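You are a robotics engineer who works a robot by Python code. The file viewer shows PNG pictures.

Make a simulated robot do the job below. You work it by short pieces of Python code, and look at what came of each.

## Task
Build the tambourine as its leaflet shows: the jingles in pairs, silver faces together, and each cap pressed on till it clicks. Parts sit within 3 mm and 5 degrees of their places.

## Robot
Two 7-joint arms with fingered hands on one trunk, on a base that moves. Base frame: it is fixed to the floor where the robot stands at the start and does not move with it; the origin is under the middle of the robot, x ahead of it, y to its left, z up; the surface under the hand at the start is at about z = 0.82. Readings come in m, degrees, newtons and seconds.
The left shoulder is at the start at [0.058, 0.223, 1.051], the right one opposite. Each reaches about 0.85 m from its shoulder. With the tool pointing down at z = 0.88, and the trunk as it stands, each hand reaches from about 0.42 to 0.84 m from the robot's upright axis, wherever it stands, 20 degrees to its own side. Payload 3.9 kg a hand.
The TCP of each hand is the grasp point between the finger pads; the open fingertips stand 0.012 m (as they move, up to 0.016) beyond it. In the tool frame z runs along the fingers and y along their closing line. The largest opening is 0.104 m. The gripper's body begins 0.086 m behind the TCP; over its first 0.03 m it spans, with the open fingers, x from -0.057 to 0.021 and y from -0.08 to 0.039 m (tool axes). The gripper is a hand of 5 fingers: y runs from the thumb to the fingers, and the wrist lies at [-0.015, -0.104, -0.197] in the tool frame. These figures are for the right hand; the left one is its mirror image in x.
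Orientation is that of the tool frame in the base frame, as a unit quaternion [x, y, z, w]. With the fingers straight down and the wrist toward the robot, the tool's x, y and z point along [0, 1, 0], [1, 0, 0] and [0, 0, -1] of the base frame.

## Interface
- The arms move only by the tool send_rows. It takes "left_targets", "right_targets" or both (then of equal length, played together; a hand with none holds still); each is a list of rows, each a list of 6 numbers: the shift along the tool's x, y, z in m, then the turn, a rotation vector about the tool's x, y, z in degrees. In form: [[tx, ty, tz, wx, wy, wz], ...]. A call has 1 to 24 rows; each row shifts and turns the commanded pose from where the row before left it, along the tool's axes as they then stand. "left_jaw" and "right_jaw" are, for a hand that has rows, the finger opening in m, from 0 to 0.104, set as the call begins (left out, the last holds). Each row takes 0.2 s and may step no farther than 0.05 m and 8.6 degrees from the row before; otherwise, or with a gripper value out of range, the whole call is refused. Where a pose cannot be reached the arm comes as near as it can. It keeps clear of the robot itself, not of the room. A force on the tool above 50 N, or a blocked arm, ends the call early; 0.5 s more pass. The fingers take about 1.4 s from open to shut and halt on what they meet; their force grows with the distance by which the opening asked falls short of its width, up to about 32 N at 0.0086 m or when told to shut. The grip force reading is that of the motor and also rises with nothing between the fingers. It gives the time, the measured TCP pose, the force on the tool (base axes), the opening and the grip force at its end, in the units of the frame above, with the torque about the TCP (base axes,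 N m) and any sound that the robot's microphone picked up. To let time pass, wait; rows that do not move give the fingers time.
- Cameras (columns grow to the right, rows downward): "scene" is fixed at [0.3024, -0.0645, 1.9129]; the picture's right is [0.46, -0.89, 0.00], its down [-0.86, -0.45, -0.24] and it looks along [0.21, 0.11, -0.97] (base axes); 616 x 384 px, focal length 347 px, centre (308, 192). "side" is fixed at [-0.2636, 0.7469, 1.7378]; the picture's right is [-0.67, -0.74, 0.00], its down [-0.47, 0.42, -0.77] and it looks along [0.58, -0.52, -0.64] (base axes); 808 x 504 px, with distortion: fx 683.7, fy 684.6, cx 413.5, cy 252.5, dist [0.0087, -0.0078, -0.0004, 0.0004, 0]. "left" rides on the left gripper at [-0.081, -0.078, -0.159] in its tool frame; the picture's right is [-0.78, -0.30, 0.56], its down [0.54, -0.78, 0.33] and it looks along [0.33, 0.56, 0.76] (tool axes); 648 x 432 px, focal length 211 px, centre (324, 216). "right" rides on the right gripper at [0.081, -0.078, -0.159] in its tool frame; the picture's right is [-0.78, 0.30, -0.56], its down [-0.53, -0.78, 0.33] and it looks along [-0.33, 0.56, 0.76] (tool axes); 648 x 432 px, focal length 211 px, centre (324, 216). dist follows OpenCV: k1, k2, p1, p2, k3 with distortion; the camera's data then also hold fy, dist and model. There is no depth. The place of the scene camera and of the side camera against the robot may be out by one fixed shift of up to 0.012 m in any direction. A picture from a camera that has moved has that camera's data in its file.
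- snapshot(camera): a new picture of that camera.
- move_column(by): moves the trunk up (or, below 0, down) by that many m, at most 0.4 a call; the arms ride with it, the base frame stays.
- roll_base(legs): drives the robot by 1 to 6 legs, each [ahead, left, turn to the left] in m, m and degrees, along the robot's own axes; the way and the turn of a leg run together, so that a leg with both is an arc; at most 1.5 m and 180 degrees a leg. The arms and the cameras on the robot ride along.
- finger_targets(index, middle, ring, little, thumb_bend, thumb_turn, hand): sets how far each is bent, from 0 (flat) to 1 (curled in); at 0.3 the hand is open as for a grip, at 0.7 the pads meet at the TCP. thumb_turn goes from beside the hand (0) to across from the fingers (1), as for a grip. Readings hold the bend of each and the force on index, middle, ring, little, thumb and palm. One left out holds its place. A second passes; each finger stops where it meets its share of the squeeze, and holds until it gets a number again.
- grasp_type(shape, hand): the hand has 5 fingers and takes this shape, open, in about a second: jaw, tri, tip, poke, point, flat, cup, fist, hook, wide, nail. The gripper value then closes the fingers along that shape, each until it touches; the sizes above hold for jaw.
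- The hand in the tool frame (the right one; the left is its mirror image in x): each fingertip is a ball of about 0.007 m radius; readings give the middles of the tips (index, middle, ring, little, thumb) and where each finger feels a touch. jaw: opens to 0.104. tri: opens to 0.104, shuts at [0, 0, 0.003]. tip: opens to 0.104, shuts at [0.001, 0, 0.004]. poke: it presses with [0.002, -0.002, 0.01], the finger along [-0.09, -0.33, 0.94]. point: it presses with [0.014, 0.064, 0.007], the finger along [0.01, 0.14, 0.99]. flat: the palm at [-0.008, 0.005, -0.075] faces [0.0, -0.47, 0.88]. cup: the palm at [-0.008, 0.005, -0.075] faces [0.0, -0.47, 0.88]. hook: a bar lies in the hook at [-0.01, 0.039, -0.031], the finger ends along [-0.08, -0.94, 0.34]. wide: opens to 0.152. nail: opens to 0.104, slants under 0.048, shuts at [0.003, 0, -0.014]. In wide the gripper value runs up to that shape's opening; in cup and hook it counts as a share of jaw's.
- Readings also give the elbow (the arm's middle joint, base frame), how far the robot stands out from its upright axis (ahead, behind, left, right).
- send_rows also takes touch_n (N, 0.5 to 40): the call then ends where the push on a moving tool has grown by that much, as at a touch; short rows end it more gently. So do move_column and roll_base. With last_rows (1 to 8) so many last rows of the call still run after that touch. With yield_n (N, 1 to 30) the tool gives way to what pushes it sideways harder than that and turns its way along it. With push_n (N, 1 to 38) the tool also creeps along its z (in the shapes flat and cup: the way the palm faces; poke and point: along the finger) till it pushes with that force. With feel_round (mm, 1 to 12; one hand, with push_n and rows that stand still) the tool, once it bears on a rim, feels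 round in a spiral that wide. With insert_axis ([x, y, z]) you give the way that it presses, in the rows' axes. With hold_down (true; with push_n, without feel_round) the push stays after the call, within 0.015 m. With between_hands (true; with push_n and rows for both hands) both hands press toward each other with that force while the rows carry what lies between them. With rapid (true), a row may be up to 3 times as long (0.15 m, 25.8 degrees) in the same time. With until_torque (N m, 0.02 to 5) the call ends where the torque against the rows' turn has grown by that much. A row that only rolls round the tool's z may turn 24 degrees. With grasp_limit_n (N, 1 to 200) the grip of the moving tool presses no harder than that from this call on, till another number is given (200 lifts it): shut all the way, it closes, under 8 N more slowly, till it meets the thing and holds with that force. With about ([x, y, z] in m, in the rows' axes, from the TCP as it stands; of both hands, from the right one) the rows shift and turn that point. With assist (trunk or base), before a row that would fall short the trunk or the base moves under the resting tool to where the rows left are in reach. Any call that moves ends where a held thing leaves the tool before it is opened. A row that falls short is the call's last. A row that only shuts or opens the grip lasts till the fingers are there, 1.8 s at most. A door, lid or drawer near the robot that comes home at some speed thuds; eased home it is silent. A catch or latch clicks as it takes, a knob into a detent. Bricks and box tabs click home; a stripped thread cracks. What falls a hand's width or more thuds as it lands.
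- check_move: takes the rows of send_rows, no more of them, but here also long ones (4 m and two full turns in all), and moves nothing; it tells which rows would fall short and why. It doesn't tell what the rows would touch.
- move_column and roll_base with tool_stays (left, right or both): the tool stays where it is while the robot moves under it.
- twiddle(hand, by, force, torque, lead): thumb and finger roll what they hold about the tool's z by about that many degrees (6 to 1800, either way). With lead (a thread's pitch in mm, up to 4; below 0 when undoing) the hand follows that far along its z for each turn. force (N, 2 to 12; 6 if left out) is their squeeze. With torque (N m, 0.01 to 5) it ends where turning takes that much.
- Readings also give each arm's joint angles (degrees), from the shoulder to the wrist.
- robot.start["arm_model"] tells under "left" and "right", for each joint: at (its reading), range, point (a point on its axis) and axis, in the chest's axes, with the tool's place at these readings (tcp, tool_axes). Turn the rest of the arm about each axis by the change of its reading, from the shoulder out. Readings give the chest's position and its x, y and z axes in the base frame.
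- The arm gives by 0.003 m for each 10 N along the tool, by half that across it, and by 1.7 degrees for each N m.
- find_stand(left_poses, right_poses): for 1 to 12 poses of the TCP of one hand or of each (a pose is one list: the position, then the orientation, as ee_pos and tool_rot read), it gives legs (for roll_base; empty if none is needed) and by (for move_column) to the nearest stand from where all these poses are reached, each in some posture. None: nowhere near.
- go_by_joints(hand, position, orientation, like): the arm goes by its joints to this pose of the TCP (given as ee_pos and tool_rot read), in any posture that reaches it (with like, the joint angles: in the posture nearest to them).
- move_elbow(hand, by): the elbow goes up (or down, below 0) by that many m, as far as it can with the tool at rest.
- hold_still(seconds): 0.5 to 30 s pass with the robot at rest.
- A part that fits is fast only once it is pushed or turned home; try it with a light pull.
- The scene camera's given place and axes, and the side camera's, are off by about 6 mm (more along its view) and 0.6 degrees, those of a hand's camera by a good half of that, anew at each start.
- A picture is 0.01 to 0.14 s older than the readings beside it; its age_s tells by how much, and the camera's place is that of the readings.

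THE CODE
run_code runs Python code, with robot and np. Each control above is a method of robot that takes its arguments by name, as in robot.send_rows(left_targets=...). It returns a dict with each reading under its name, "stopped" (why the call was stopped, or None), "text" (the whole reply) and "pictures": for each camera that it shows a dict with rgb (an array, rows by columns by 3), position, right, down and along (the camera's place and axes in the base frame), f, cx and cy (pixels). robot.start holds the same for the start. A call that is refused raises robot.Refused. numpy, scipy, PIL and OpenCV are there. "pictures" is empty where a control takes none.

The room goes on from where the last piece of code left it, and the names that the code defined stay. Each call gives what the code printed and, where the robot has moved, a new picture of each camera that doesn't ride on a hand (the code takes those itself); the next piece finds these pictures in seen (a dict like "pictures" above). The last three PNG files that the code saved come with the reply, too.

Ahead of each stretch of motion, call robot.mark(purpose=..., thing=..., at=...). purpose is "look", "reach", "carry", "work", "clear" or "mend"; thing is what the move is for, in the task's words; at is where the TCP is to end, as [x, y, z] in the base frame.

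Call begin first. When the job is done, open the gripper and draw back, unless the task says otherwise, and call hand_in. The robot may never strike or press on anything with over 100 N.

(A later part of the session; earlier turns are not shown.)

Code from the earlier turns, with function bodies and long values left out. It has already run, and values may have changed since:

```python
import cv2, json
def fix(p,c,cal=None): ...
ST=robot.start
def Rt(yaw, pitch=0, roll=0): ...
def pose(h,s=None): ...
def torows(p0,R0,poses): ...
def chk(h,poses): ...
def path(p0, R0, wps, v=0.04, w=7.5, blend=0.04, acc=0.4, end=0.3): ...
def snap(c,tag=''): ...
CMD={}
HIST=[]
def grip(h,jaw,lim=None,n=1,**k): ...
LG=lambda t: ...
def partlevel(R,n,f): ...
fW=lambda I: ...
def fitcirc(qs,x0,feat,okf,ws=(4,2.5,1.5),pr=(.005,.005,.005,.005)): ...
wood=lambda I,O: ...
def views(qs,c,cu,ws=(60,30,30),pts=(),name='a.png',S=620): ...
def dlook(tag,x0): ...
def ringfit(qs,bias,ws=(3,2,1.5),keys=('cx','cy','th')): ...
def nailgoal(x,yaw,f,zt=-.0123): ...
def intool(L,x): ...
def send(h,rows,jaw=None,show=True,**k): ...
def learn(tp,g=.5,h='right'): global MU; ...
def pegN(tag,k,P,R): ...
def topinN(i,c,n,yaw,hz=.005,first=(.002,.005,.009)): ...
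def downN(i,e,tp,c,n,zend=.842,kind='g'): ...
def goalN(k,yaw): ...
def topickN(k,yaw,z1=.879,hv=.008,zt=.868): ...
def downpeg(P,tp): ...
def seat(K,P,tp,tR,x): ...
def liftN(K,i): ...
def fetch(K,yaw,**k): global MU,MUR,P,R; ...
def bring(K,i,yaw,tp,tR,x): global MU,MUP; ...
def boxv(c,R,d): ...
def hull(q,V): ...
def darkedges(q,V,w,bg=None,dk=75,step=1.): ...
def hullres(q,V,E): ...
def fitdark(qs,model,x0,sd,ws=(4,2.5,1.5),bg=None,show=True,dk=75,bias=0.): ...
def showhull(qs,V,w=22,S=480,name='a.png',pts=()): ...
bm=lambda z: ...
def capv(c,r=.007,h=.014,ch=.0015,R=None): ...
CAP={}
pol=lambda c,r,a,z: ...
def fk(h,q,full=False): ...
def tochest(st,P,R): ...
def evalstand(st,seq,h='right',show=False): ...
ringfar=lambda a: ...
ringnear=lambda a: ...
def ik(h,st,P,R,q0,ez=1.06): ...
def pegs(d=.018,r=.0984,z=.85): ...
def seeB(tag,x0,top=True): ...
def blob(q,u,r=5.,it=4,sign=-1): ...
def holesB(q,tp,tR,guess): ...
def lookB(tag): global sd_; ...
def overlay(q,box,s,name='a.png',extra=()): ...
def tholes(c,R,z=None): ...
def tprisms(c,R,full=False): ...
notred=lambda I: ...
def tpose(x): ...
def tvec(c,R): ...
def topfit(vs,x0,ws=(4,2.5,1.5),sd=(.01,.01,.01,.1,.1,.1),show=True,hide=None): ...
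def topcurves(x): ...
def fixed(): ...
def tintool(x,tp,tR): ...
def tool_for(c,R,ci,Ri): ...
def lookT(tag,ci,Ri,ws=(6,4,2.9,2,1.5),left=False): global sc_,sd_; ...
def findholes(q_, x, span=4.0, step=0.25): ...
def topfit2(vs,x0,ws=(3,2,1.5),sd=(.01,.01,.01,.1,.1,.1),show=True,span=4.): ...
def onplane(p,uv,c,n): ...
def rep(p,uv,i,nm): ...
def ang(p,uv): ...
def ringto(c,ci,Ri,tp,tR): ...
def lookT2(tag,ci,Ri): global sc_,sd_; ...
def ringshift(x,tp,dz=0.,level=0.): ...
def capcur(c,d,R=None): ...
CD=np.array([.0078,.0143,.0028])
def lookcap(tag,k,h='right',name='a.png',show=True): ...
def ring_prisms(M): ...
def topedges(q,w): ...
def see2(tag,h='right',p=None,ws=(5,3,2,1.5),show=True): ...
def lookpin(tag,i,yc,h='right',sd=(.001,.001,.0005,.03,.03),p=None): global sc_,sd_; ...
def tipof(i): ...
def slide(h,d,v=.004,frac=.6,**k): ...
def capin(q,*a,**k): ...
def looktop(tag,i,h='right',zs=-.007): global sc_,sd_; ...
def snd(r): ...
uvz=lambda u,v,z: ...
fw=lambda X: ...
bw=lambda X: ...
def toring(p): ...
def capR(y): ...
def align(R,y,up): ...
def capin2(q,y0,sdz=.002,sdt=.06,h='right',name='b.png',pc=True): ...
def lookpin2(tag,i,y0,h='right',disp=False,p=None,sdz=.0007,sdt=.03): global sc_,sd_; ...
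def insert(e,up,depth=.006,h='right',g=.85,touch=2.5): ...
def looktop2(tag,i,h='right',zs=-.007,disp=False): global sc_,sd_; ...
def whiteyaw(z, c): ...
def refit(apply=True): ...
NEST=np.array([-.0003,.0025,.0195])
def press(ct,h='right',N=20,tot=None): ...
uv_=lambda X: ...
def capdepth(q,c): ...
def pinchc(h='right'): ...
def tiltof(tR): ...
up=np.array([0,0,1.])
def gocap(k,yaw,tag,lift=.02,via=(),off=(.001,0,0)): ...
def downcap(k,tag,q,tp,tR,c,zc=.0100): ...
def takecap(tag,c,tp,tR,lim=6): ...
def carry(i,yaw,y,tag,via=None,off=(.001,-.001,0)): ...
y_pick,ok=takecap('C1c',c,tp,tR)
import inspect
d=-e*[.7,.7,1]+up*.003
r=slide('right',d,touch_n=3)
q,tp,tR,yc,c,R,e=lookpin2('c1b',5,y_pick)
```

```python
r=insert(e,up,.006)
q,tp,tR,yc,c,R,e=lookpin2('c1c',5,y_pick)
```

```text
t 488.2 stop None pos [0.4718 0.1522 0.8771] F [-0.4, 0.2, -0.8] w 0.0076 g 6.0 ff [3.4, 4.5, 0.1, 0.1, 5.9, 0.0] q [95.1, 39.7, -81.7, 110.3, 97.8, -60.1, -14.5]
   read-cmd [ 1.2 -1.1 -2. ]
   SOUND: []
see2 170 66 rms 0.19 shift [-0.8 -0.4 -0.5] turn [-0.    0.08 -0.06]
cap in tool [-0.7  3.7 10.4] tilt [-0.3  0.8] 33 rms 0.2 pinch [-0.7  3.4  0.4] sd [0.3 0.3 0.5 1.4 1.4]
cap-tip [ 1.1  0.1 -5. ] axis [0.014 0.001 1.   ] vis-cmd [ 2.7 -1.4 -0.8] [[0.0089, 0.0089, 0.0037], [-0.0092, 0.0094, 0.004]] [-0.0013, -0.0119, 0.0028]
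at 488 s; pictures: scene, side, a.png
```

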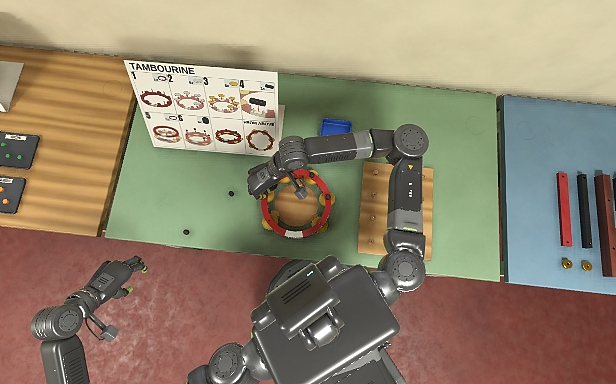

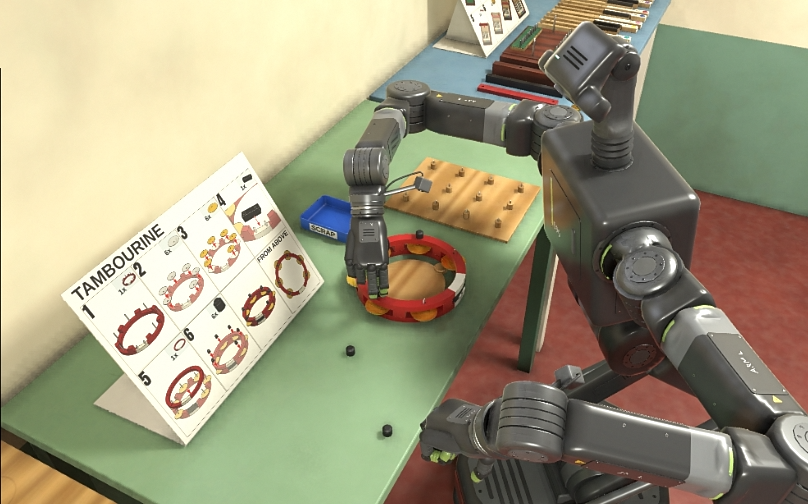

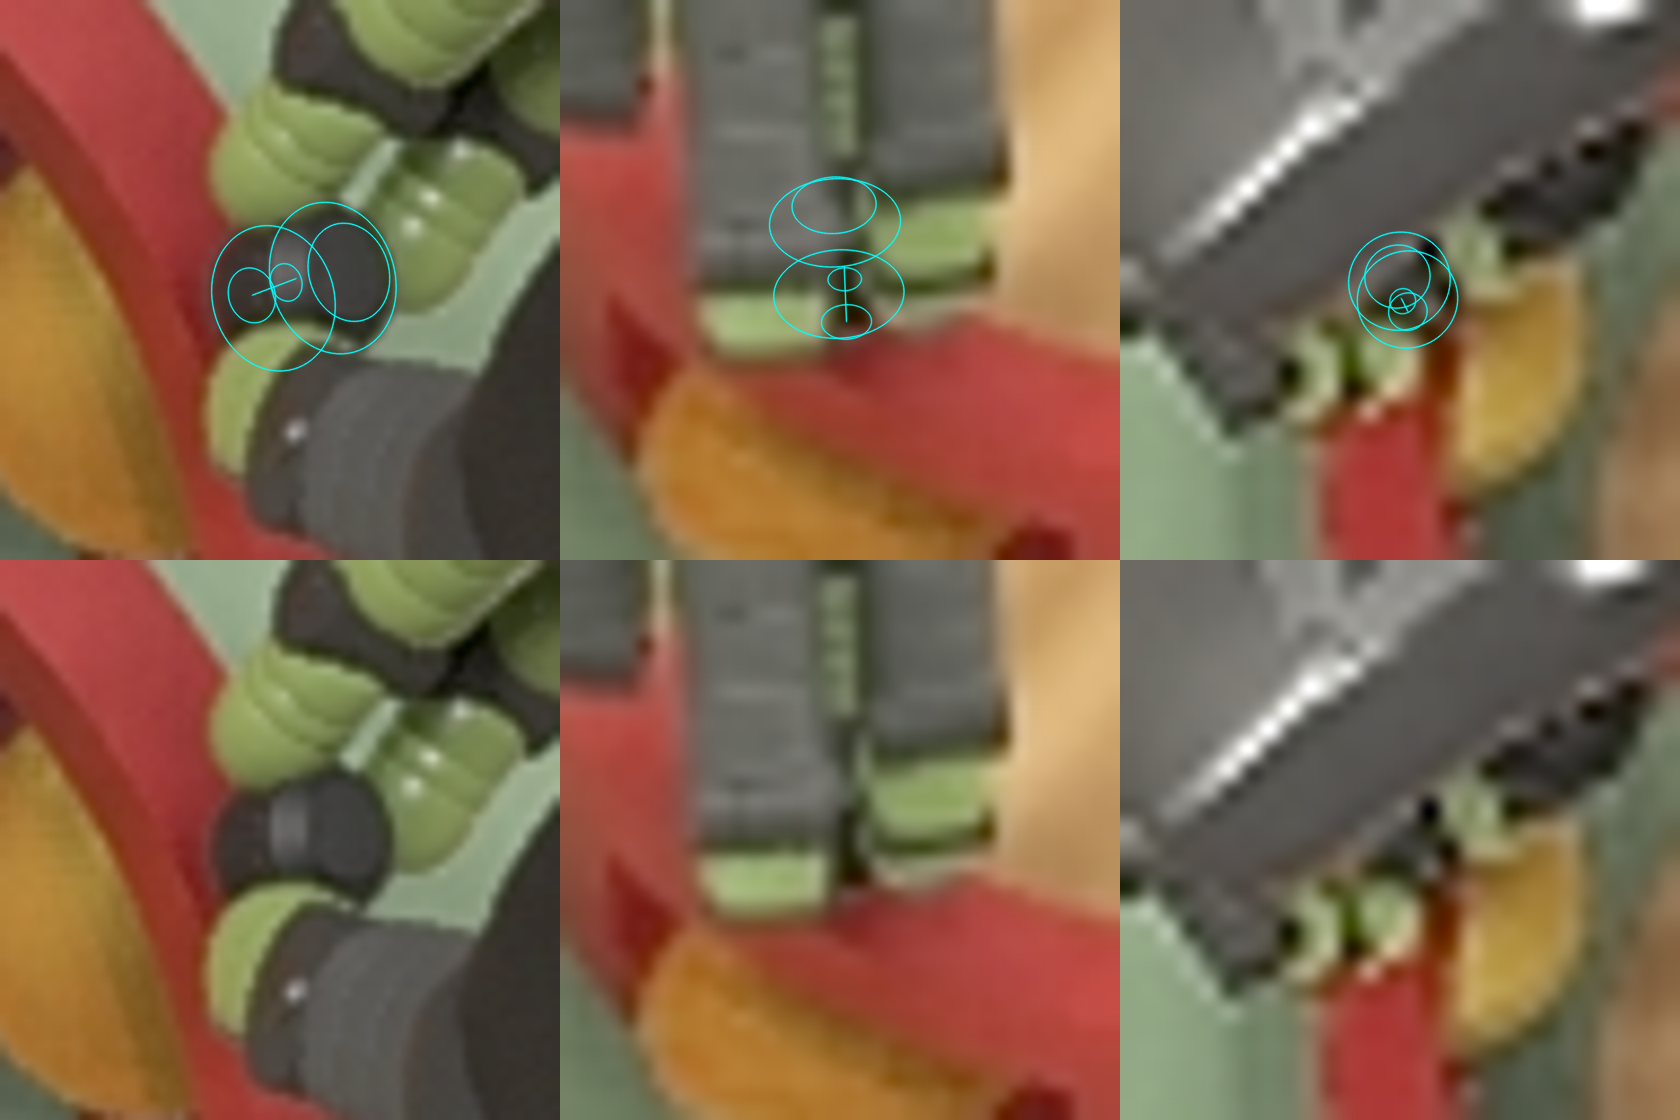

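```python
print(NEST)
def overcap(i,tag,tp,tR,zt=.0248):
    p0,R0=CMD['right']; X=tipof(i)+[0,0,-.007]; d=X-(tp+tR.apply(np.r_[NEST[:2],zt])); d[:2]*=.8; print('move',np.round(d*1000,1))
    robot.mark(purpose='reach',thing='cap',at=[float(v) for v in p0+d])
    r=grip('right',.022); ff=r['right_finger forces']
    if max(ff[0],ff[1],ff[4])>1: print('still gripping'); return
    ps=path(p0,R0,[(p0+d*[.3,.3,.5],R0),(p0+d,R0)],v=.008,blend=.003,acc=.6,end=.4); r=send('right',torows(p0,R0,ps)); snd(r)
    return looktop2(tag,i,zs=-.007)
q,tp,tR,c,ct=overcap(5,'c1d',tp,tR)
```

```text
[-0.0003  0.0025  0.0195]
move [-1.4  0.7 12.5]
t 489.8 stop None pos [0.4718 0.1523 0.8773] F [-0.7, 0.4, -1.0] w 0.0211 g 0.1 ff [0.1, 0.0, 0.0, 0.0, 0.0, 0.1] q [95.1, 39.7, -81.7, 110.3, 97.8, -60.1, -14.5]
   read-cmd [ 1.2 -1.  -1.8]
   tips [0.0091, 0.0182, 0.003] [-0.0091, 0.0183, 0.0046] [-0.0014, -0.0189, 0.0033] []
t 490.8 stop None pos [0.47   0.1526 0.8891] F [0.2, 0.4, 1.4] w 0.0211 g 0.0 ff [0.0, 0.0, 0.0, 0.0, 0.0, 0.1] q [96.2, 39.4, -80.9, 110.5, 98.6, -61.1, -13.7]
   read-cmd [ 0.7 -1.4 -2.4]
   SOUND: []
see2 180 65 rms 0.18 shift [-0.9 -0.6  0.4] turn [ 0.02 -0.   -0.  ]
cap-tip [ 0.3  0.1 -8.1] gap 0.9 cap in tool [-1.9  2.5 24.6] [[0.0091, 0.0182, 0.003], [-0.0091, 0.0183, 0.0046]] [-0.0014, -0.0189, 0.0033]
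at 491 s; pictures: scene, side, a.png
```

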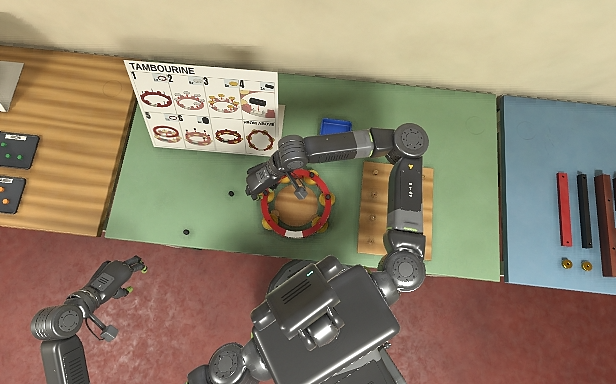

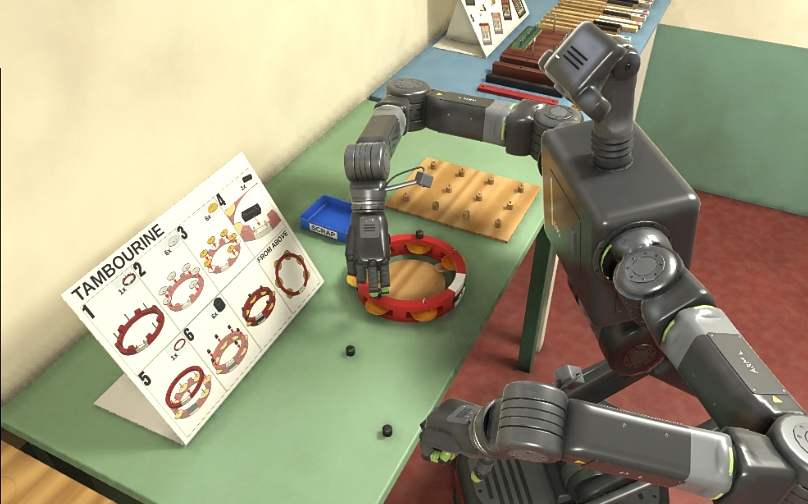

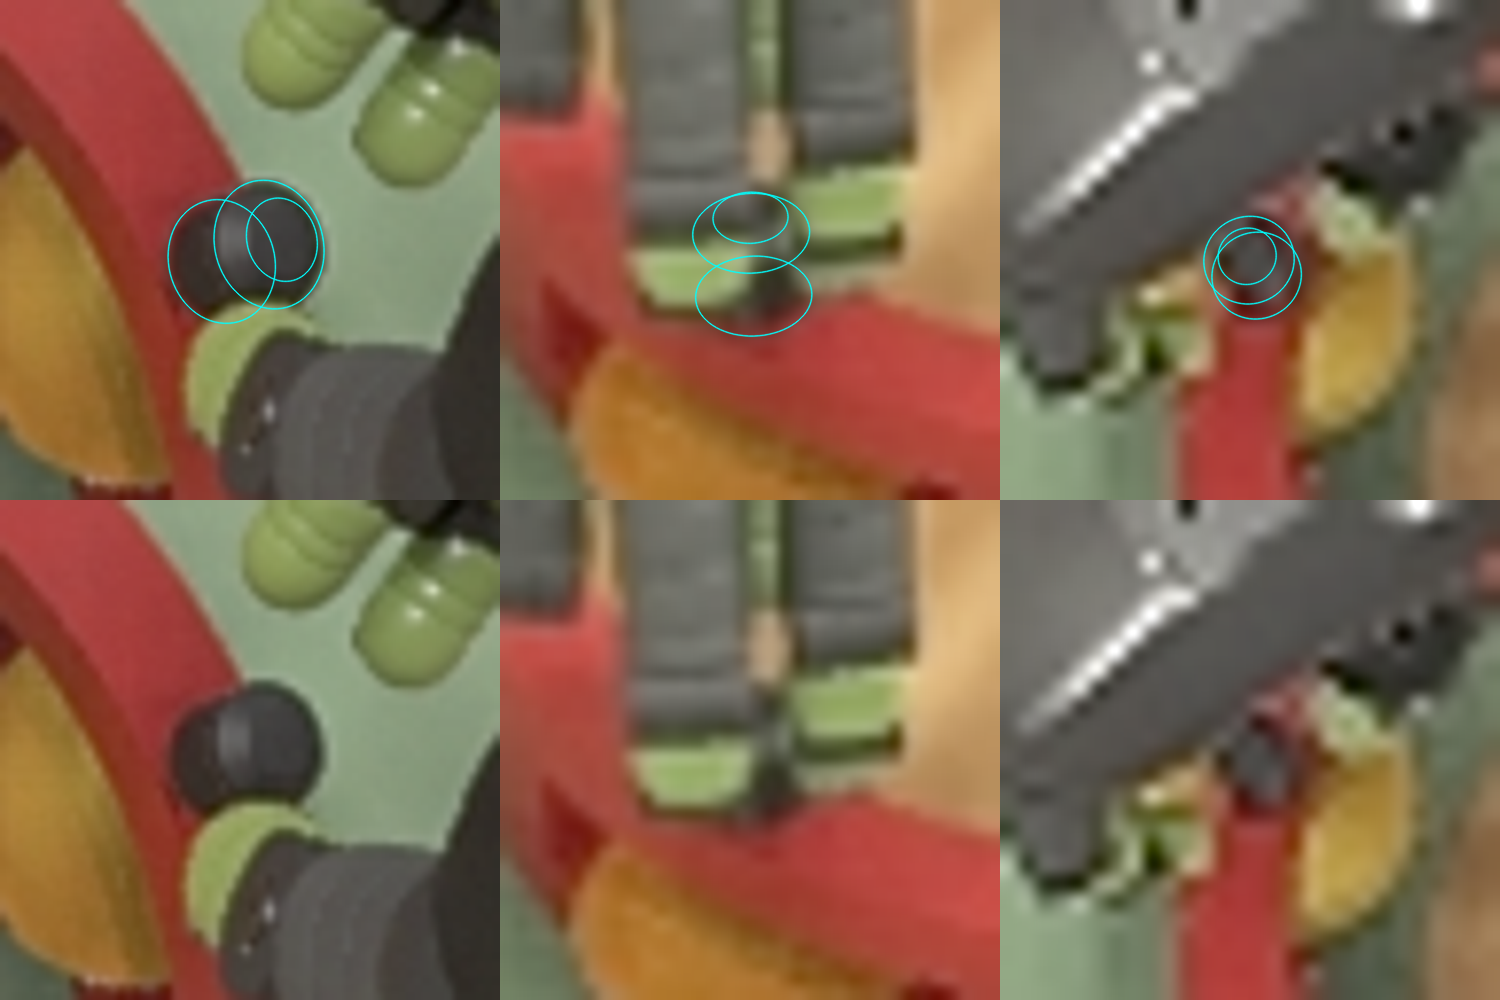

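```python
r=grip('right',0.,12)
q,tp,tR,c,ct=looktop2('c1e',5,zs=-.007); print(CD)
```

```text
t 492.2 stop None pos [0.47   0.1527 0.8891] F [0.7, 0.0, 0.7] w 0.0002 g 12.1 ff [0.0, 0.1, 0.0, 0.0, 0.0, 0.1] q [96.2, 39.4, -80.9, 110.4, 98.6, -61.1, -13.7]
   read-cmd [ 0.7 -1.3 -2.4]
   tips [0.008, 0.0031, 0.004] [-0.0084, 0.0032, 0.0027] [-0.0003, -0.0042, 0.0012] []
see2 195 67 rms 0.19 shift [-0.9 -0.7  0.5] turn [ 0.01  0.03 -0.03]
cap-tip [ 0.3  0.1 -8. ] gap 1.0 cap in tool [-1.9  2.4 24.6] [[0.008, 0.0031, 0.004], [-0.0084, 0.0032, 0.0027]] [-0.0003, -0.0042, 0.0012]
[0.0078 0.0143 0.0028]
at 492 s; pictures: scene, side, a.png
```

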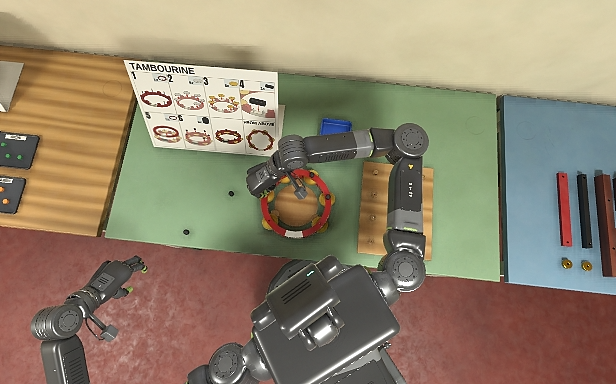

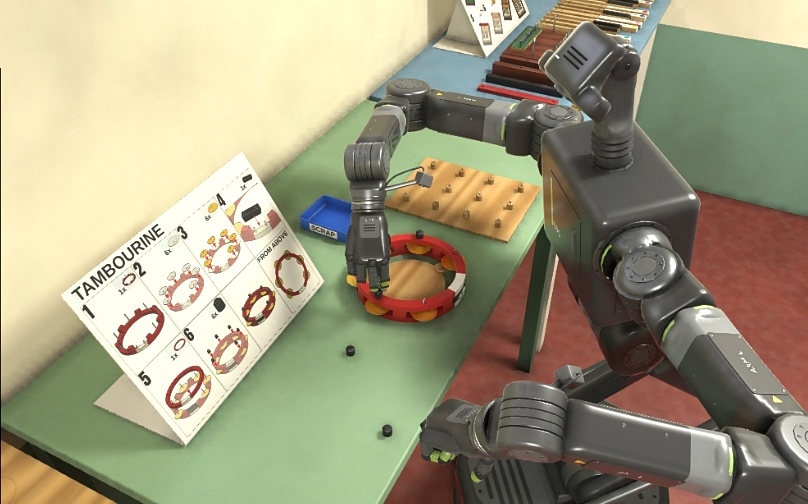

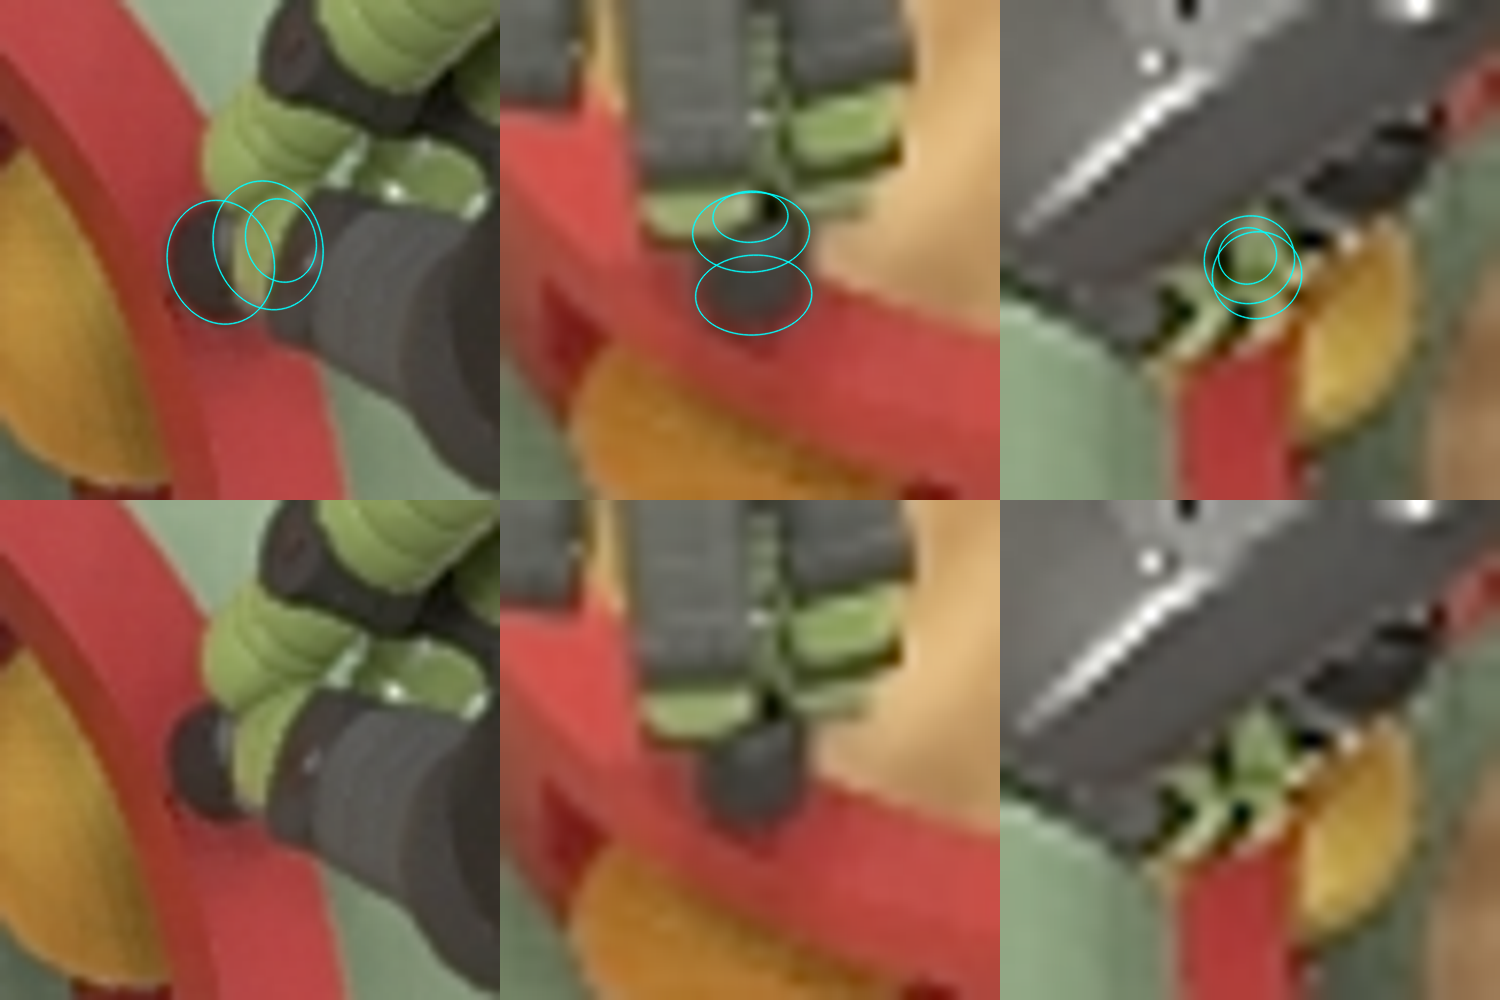

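```python
r=press(ct)
q,tp,tR,c,ct=looktop2('c1f',5,zs=-.009)
```

```text
t 495.1 stop stopped in row 11 (right hand): the force on the tool changed by as much as was asked; the commanded pose now lies on the row's line, as far along as the tool got pos [0.4705 0.1556 0.885 ] F [-0.2, 0.1, 4.2] w 0.0002 g 5.6 ff [0.0, 0.1, 0.1, 0.0, 0.0, 0.0] q [95.4, 39.4, -80.6, 110.3, 97.6, -60.5, -14.1]
   read-cmd [0. 0. 0.]
   SOUND: []
11 [[0.008, 0.0031, 0.004], [-0.0085, 0.0014, 0.0033]] [0.0009, -0.0041, 0.0034] None
see2 177 69 rms 0.2 shift [-0.5 -0.6  0.1] turn [-0.04  0.05 -0.08]
cap-tip [-0.2  0.  -7.5] gap 1.6 cap in tool [ 2.6  1.5 20.8] [[0.008, 0.0031, 0.004], [-0.0085, 0.0014, 0.0033]] [0.0009, -0.0041, 0.0034]
at 495 s; pictures: scene, side, a.png
```

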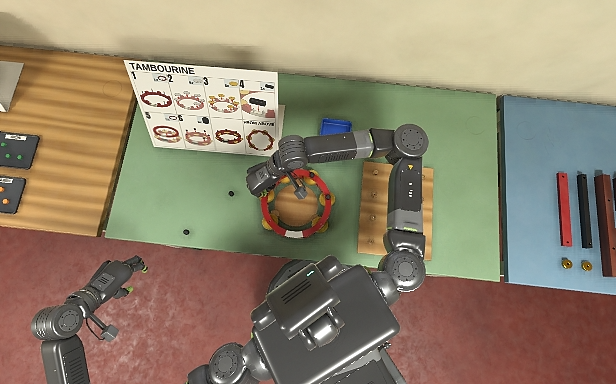

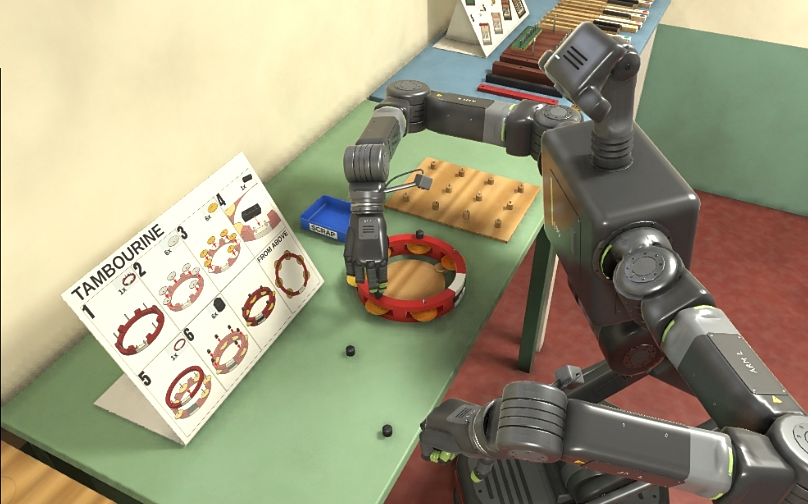

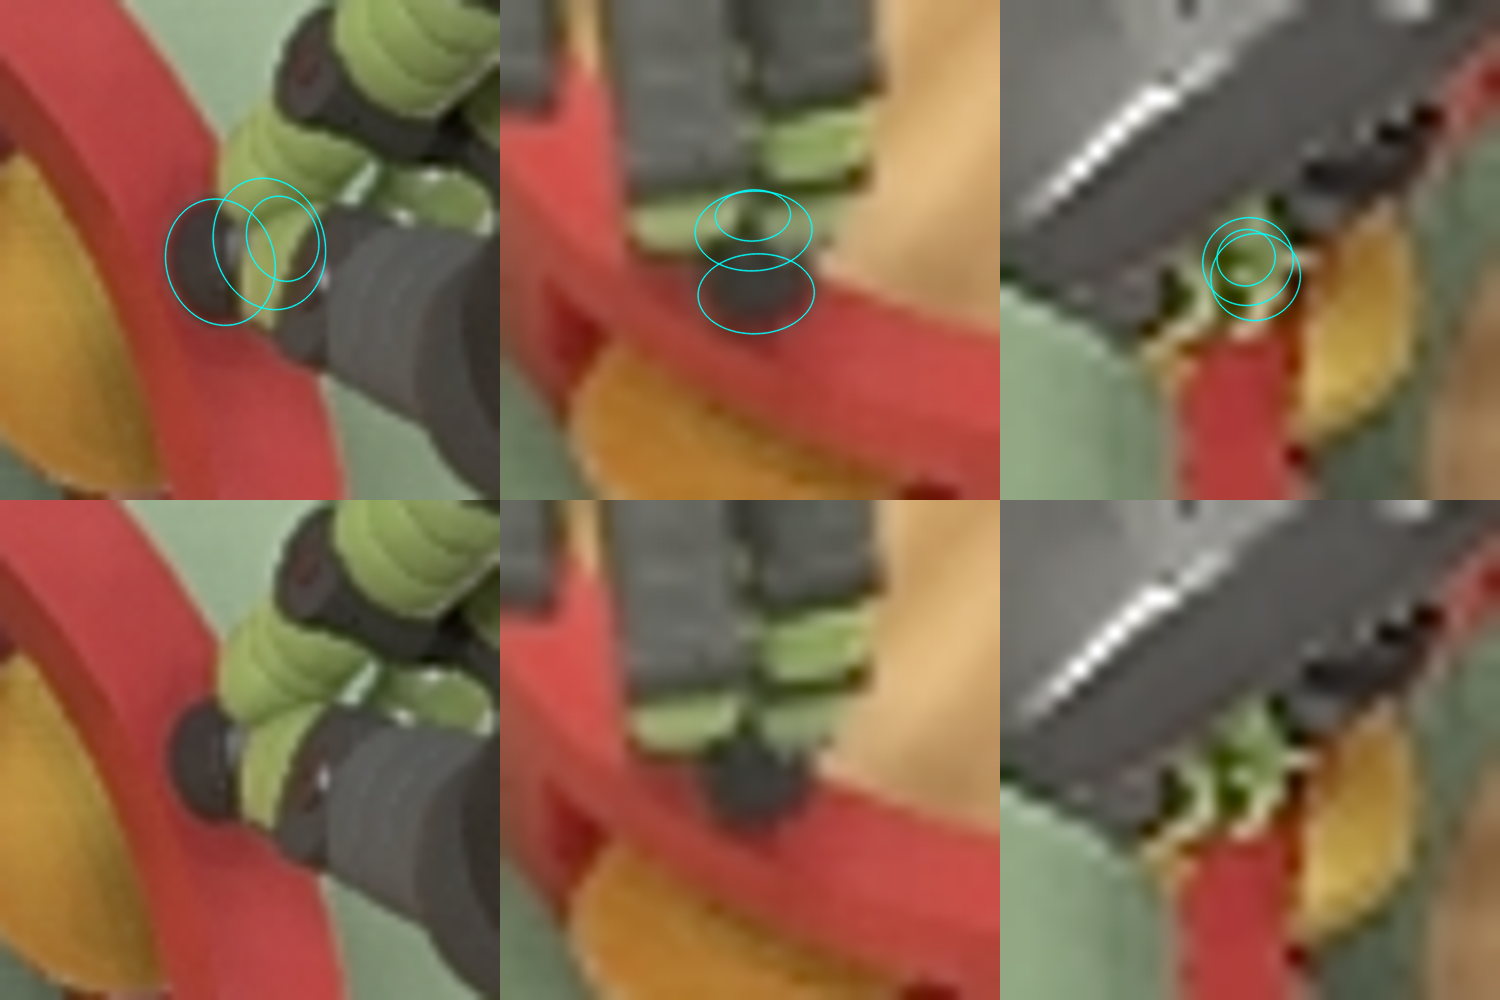

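```python
print(r['text'])
print(HIST[-1].keys())
for h_ in HIST[-40:]:
    print({k:(np.round(v,4) if isinstance(v,np.ndarray) else v) for k,v in h_.items() if k not in('cmd','rows','r','R')} if False else list(h_.keys()) ) if False else None
sd_,sc_=fixed(); refit(apply=False)
```

```text
clock: 495.1
left_ee_pos: [0.0849, 0.332, 0.9423]
left_tool_rot: [0.695, 0.719, -0.001, -0.001]
left_ft_force: [-1.2, 0.2, 0.1]
left_ft_torque: [-0.04, -0.02, -0.01]
left_gripper_width: 0.044
left_grasp_force: 0.0
left_shape: tri
left_bend: [0.53, 0.54, 0.95, 0.96, 0.53, 1.0]
left_finger forces: [0.1, 0.1, 0.0, 0.0, 0.0, 0.1]
left_fingertips: [[-0.0078, 0.0289, 0.0042], [0.0088, 0.0294, 0.0037], [0.0251, -0.0063, -0.0552], [0.0371, -0.0082, -0.0617], [-0.0003, -0.0306, 0.0027]]
left_joint angles: [68.7, 96.3, -46.4, 111.4, 120.7, -72.1, -39.5]
left_elbow: [-0.2342, 0.1366, 1.0813]
right_ee_pos: [0.4705, 0.1556, 0.885]
right_tool_rot: [-0.423, 0.906, 0.009, 0.004]
right_ft_force: [-0.2, 0.1, 4.2]
right_ft_torque: [-0.02, -0.02, 0.0]
right_gripper_width: 0.0002
right_grasp_force: 5.6
right_shape: tri
right_bend: [0.7, 0.72, 0.98, 0.99, 0.7, 1.0]
right_finger forces: [0.0, 0.1, 0.1, 0.0, 0.0, 0.0]
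right_fingertips: [[0.008, 0.0031, 0.004], [-0.0085, 0.0014, 0.0033], [-0.025, -0.0067, -0.0601], [-0.0355, -0.0074, -0.0659], [0.0009, -0.0041, 0.0034]]
right_joint angles: [95.4, 39.4, -80.6, 110.3, 97.6, -60.5, -14.1]
right_elbow: [0.7308, -0.1574, 1.0429]
right joints allow a turn about the tool's z of: [170.0, -160.0]
trunk travel left (down, up): [-0.181, 0.21]
robot x, y, heading: [0.2059, -0.199, 57.2]
stands out: [0.504, 0.422, 0.614, 0.482]
chest position: [0.2136, -0.1828, 1.0632]
chest axes: [[0.5348, 0.8299, -0.1588], [-0.8407, 0.5415, -0.0013], [0.0849, 0.1342, 0.9873]]
stopped in row 11 (right hand): the force on the tool changed by as much as was asked; the commanded pose now lies on the row's line, as far along as the tool got
dict_keys(['h', 'rows', 'c0', 'cmd', 'read', 'q0', 'q', 'stop'])
ring [0.4894 0.0564 0.8526] tilt [ 0.05 -0.  ] shift [-0.  -0.3] white yaw side/scene [-155.79 -155.75] model -155.85
at 495 s; pictures: none, as the robot has not moved
```

```python
print(np.round(CMD['right'][0],4),pose('right')[0])
r=press(ct,N=27,tot=.0165)
q,tp,tR,c,ct=looktop2('c1g',5,zs=-.009)
```

```text
[0.47   0.1548 0.885 ] [0.4705 0.1556 0.885 ]
t 498.0 stop stopped in row 10 (right hand): the force on the tool changed by as much as was asked; the commanded pose now lies on the row's line, as far along as the tool got pos [0.4702 0.1551 0.8848] F [0.4, -0.4, 3.5] w 0.0002 g 5.0 ff [0.0, 0.0, 0.1, 0.0, 0.1, 0.0] q [94.9, 39.6, -80.3, 111.0, 96.5, -60.2, -13.7]
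   read-cmd [0. 0. 0.]
   SOUND: ['heard: snap']
10 [[0.0095, 0.0038, 0.0047], [-0.0089, 0.0005, 0.0042]] [0.0003, -0.0044, 0.0033] None
see2 176 67 rms 0.18 shift [-0.1  0.1  0.2] turn [-0.    0.04 -0.04]
cap-tip [ 0.1  0.  -9. ] gap 0.0 cap in tool [ 2.2  0.8 21.3] [[0.0095, 0.0038, 0.0047], [-0.0089, 0.0005, 0.0042]] [0.0003, -0.0044, 0.0033]
at 498 s; pictures: scene, side, a.png
```

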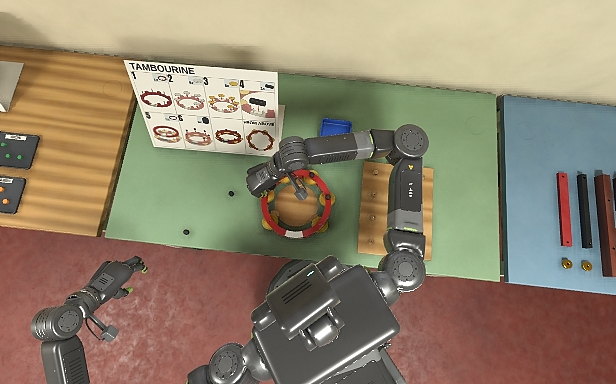

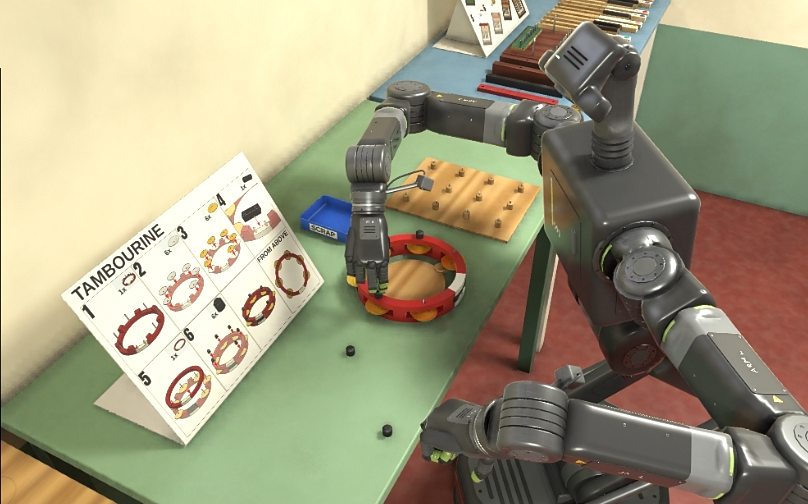

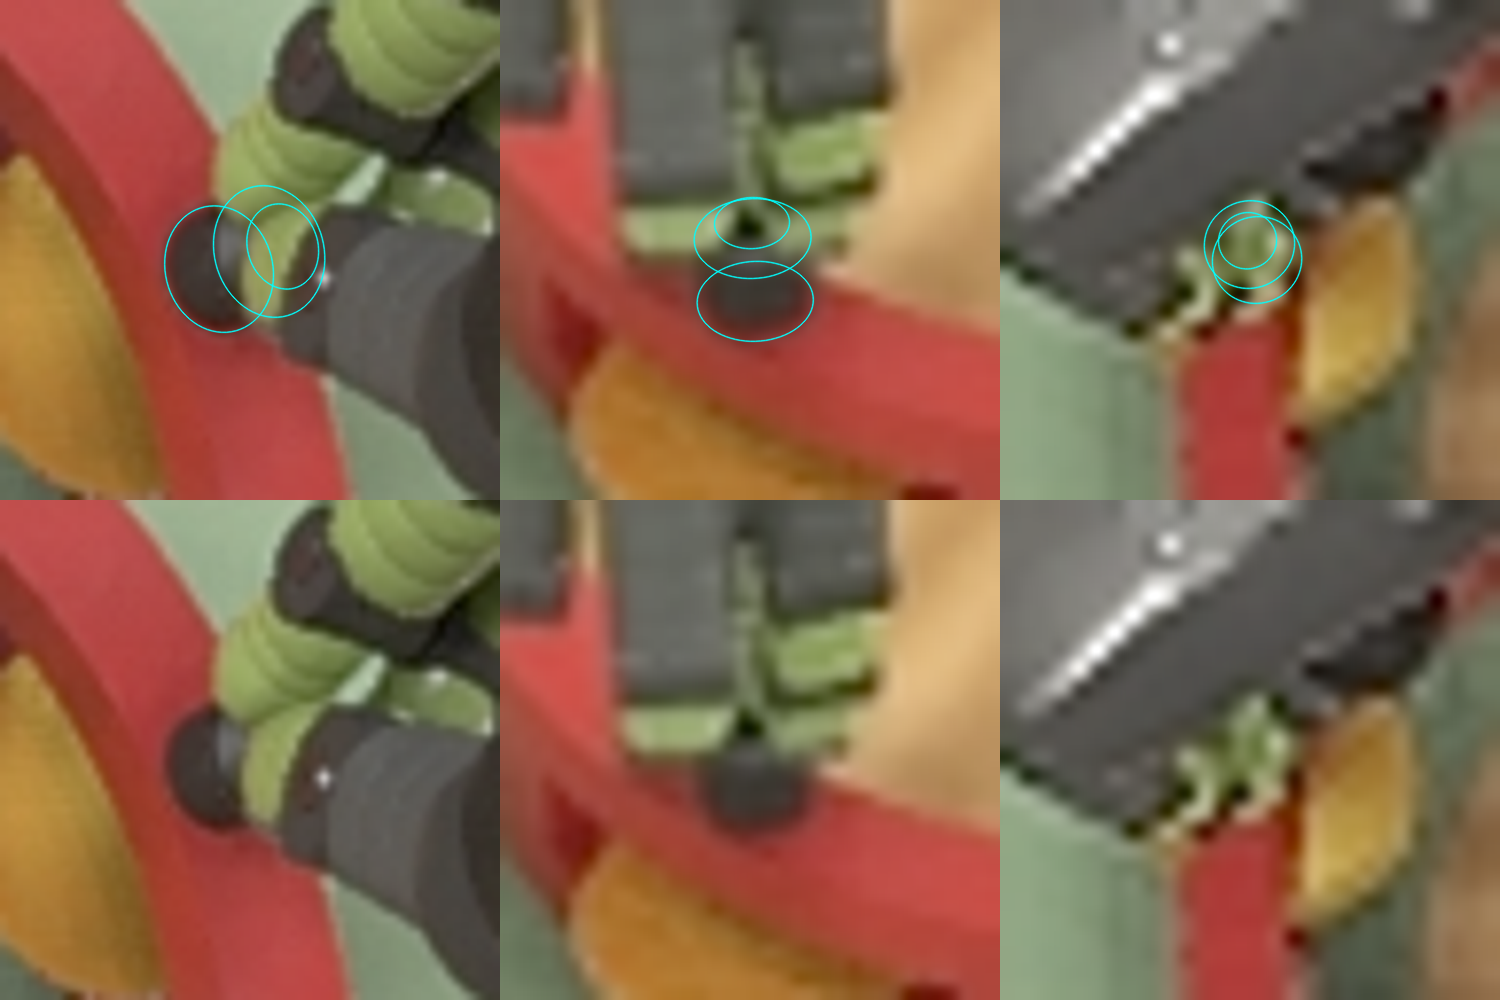

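```python
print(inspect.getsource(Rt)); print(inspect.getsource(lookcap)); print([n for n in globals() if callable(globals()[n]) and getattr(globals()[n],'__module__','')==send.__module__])
def ray_(z,u):
    K=np.array([[z['f'],0,z['cx']],[0,z.get('fy',z['f']),z['cy']],[0,0,1.]]); d=np.array(z.get('dist',[0]*5),float); x=cv2.undistortPoints(np.array([[u]],float),K,d)[0,0]
    v=np.array(z['right'])*x[0]+np.array(z['down'])*x[1]+np.array(z['along']); return np.array(z['position']),v/np.linalg.norm(v)
def tri_(*zu):
    A=np.zeros((3,3)); b=np.zeros(3)
    for z,u in zu:
        o,v=ray_(z,u); P=np.eye(3)-np.outer(v,v); A+=P; b+=P@o
    return np.linalg.solve(A,b)
LF=[tri_((sc_,a),(sd_,b)) for a,b in(((124,60),(62,295)),((278,72),(243,153)),((275,155),(325,285)),((153,147),(186,444)))]
print(np.round(LF,3)); print(CAP, [np.round(tipof(i),4) for i in range(1,7)])
```

```text
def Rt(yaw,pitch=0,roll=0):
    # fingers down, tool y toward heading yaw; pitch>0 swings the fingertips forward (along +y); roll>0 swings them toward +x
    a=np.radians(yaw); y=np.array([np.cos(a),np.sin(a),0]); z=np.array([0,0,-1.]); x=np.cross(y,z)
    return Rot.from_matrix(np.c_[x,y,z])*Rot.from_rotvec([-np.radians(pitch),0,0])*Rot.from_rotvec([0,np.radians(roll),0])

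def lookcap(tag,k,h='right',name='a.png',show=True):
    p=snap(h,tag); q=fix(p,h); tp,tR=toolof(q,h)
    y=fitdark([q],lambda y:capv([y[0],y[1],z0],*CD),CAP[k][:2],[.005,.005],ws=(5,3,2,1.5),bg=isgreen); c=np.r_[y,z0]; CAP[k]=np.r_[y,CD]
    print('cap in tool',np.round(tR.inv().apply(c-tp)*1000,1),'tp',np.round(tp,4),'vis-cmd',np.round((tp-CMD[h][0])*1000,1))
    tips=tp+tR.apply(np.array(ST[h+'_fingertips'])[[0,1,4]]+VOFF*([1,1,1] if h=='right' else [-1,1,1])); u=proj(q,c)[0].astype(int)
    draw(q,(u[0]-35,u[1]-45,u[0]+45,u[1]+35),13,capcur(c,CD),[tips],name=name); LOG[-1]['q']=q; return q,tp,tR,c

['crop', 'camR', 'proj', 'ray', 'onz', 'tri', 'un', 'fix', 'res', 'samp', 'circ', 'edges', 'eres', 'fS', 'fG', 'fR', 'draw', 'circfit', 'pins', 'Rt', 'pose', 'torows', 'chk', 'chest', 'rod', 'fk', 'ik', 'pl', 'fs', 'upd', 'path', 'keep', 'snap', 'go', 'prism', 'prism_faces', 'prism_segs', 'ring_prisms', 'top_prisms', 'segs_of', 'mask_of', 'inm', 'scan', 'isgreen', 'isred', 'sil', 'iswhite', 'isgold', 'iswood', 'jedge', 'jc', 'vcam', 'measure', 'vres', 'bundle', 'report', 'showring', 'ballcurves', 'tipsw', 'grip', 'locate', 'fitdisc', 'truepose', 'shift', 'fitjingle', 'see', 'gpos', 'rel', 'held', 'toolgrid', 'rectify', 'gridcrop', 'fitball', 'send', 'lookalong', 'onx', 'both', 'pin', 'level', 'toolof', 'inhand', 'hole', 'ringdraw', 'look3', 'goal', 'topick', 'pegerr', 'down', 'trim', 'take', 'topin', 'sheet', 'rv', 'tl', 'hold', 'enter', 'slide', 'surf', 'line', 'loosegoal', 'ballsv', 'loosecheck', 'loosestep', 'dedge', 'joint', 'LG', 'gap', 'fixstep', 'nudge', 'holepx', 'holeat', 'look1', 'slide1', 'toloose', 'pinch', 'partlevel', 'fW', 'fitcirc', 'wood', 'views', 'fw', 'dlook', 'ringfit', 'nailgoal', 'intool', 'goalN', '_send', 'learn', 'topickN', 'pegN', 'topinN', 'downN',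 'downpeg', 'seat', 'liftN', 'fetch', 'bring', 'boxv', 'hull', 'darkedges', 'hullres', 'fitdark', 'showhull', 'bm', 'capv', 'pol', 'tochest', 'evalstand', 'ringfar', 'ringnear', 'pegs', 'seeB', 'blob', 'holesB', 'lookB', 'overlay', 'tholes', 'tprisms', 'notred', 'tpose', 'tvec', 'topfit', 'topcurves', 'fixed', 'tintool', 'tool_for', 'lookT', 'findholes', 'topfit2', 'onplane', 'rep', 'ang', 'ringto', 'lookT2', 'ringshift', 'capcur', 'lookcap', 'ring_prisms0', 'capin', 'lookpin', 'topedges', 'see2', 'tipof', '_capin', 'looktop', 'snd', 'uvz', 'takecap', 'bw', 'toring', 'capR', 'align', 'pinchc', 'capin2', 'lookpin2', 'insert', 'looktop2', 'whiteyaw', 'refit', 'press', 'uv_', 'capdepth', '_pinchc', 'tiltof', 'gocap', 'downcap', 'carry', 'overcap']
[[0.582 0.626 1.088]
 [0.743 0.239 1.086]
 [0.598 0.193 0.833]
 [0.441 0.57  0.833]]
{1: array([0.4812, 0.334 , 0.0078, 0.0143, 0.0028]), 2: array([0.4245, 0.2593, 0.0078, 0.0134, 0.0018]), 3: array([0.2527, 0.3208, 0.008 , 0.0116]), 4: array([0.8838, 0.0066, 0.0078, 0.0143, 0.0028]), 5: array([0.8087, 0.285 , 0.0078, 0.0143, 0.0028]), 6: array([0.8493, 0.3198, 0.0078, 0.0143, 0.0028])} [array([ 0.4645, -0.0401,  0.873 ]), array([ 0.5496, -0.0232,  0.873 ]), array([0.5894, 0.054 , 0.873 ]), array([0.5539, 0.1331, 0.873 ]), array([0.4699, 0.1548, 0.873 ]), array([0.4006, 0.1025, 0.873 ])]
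at 498 s; pictures: none, as the robot has not moved
```

```python
q,tp,tR,c=gocap(2,165,'c2a',lift=.022); print(ST['right_fingertips'])
```

```text
9 every row is in reach
rig
t 500.2 stop None pos [0.4266 0.2589 0.8542] F [0.1, -0.3, 0.2] w 0.0302 g 0.1 ff [0.0, 0.0, 0.1, 0.1, 0.0, 0.0] q [91.8, 14.7, -79.0, 75.5, 108.3, -71.3, -51.5]
   read-cmd [0.1 0.7 1.2]
   SOUND: []
fit [0.4241 0.2589] [50] rms 0.08 sd [0.1 0.1]
cap in tool [ 1.5  5.  29.9] tp [0.4293 0.2583 0.8543] vis-cmd [2.8 0.1 1.3]
[[0.0082, 0.0233, 0.0043], [-0.0082, 0.0232, 0.0043], [-0.0248, -0.0068, -0.0546], [-0.0368, -0.0084, -0.0621], [0.0003, -0.0243, 0.0031]]
at 500 s; pictures: scene, side, a.png
```

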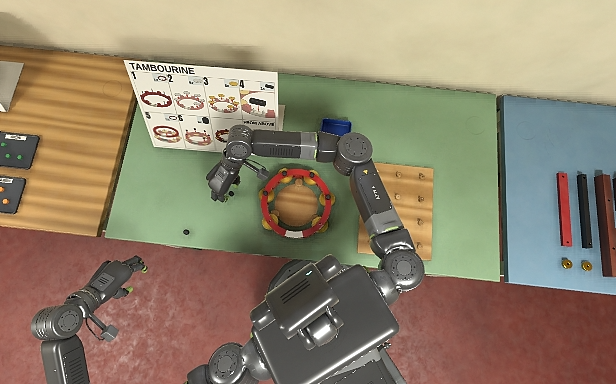

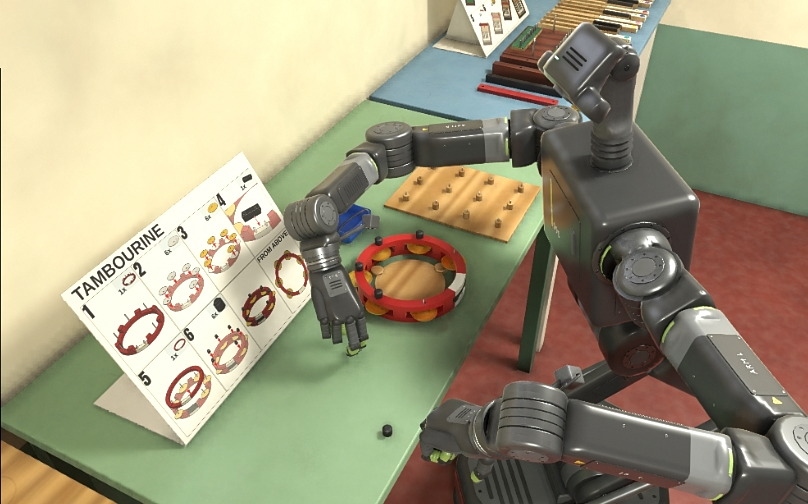

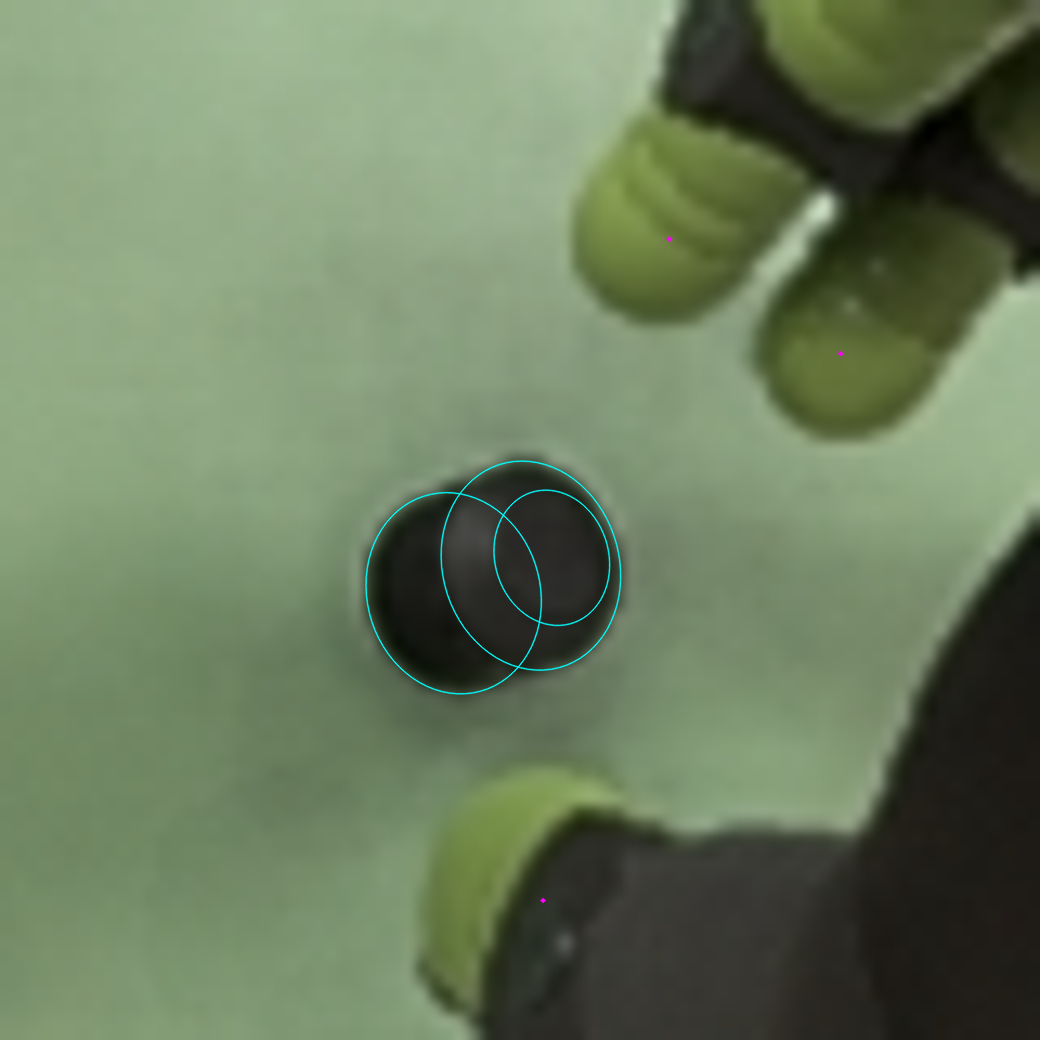

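```python
q,tp,tR,c=downcap(2,'c2b',q,tp,tR,c)
```

```text
move [ -2.4  -0.4 -20.5]
t 501.9 stop None pos [0.4243 0.2603 0.8336] F [0.1, -0.5, -0.2] w 0.0302 g 0.1 ff [0.0, 0.0, 0.0, 0.0, 0.0, 0.0] q [89.7, 14.3, -79.5, 74.9, 107.0, -70.0, -52.6]
   read-cmd [-0.2  2.4  1.1]
fit [0.4233 0.2603] [43] rms 0.16 sd [0.1 0.1]
cap in tool [1.9 3.6 9.9] tp [0.4272 0.2609 0.8343] vis-cmd [2.8 3.  1.8]
blend in tool [2.1 3.4 9.2]
at 502 s; pictures: scene, side, a.png
```

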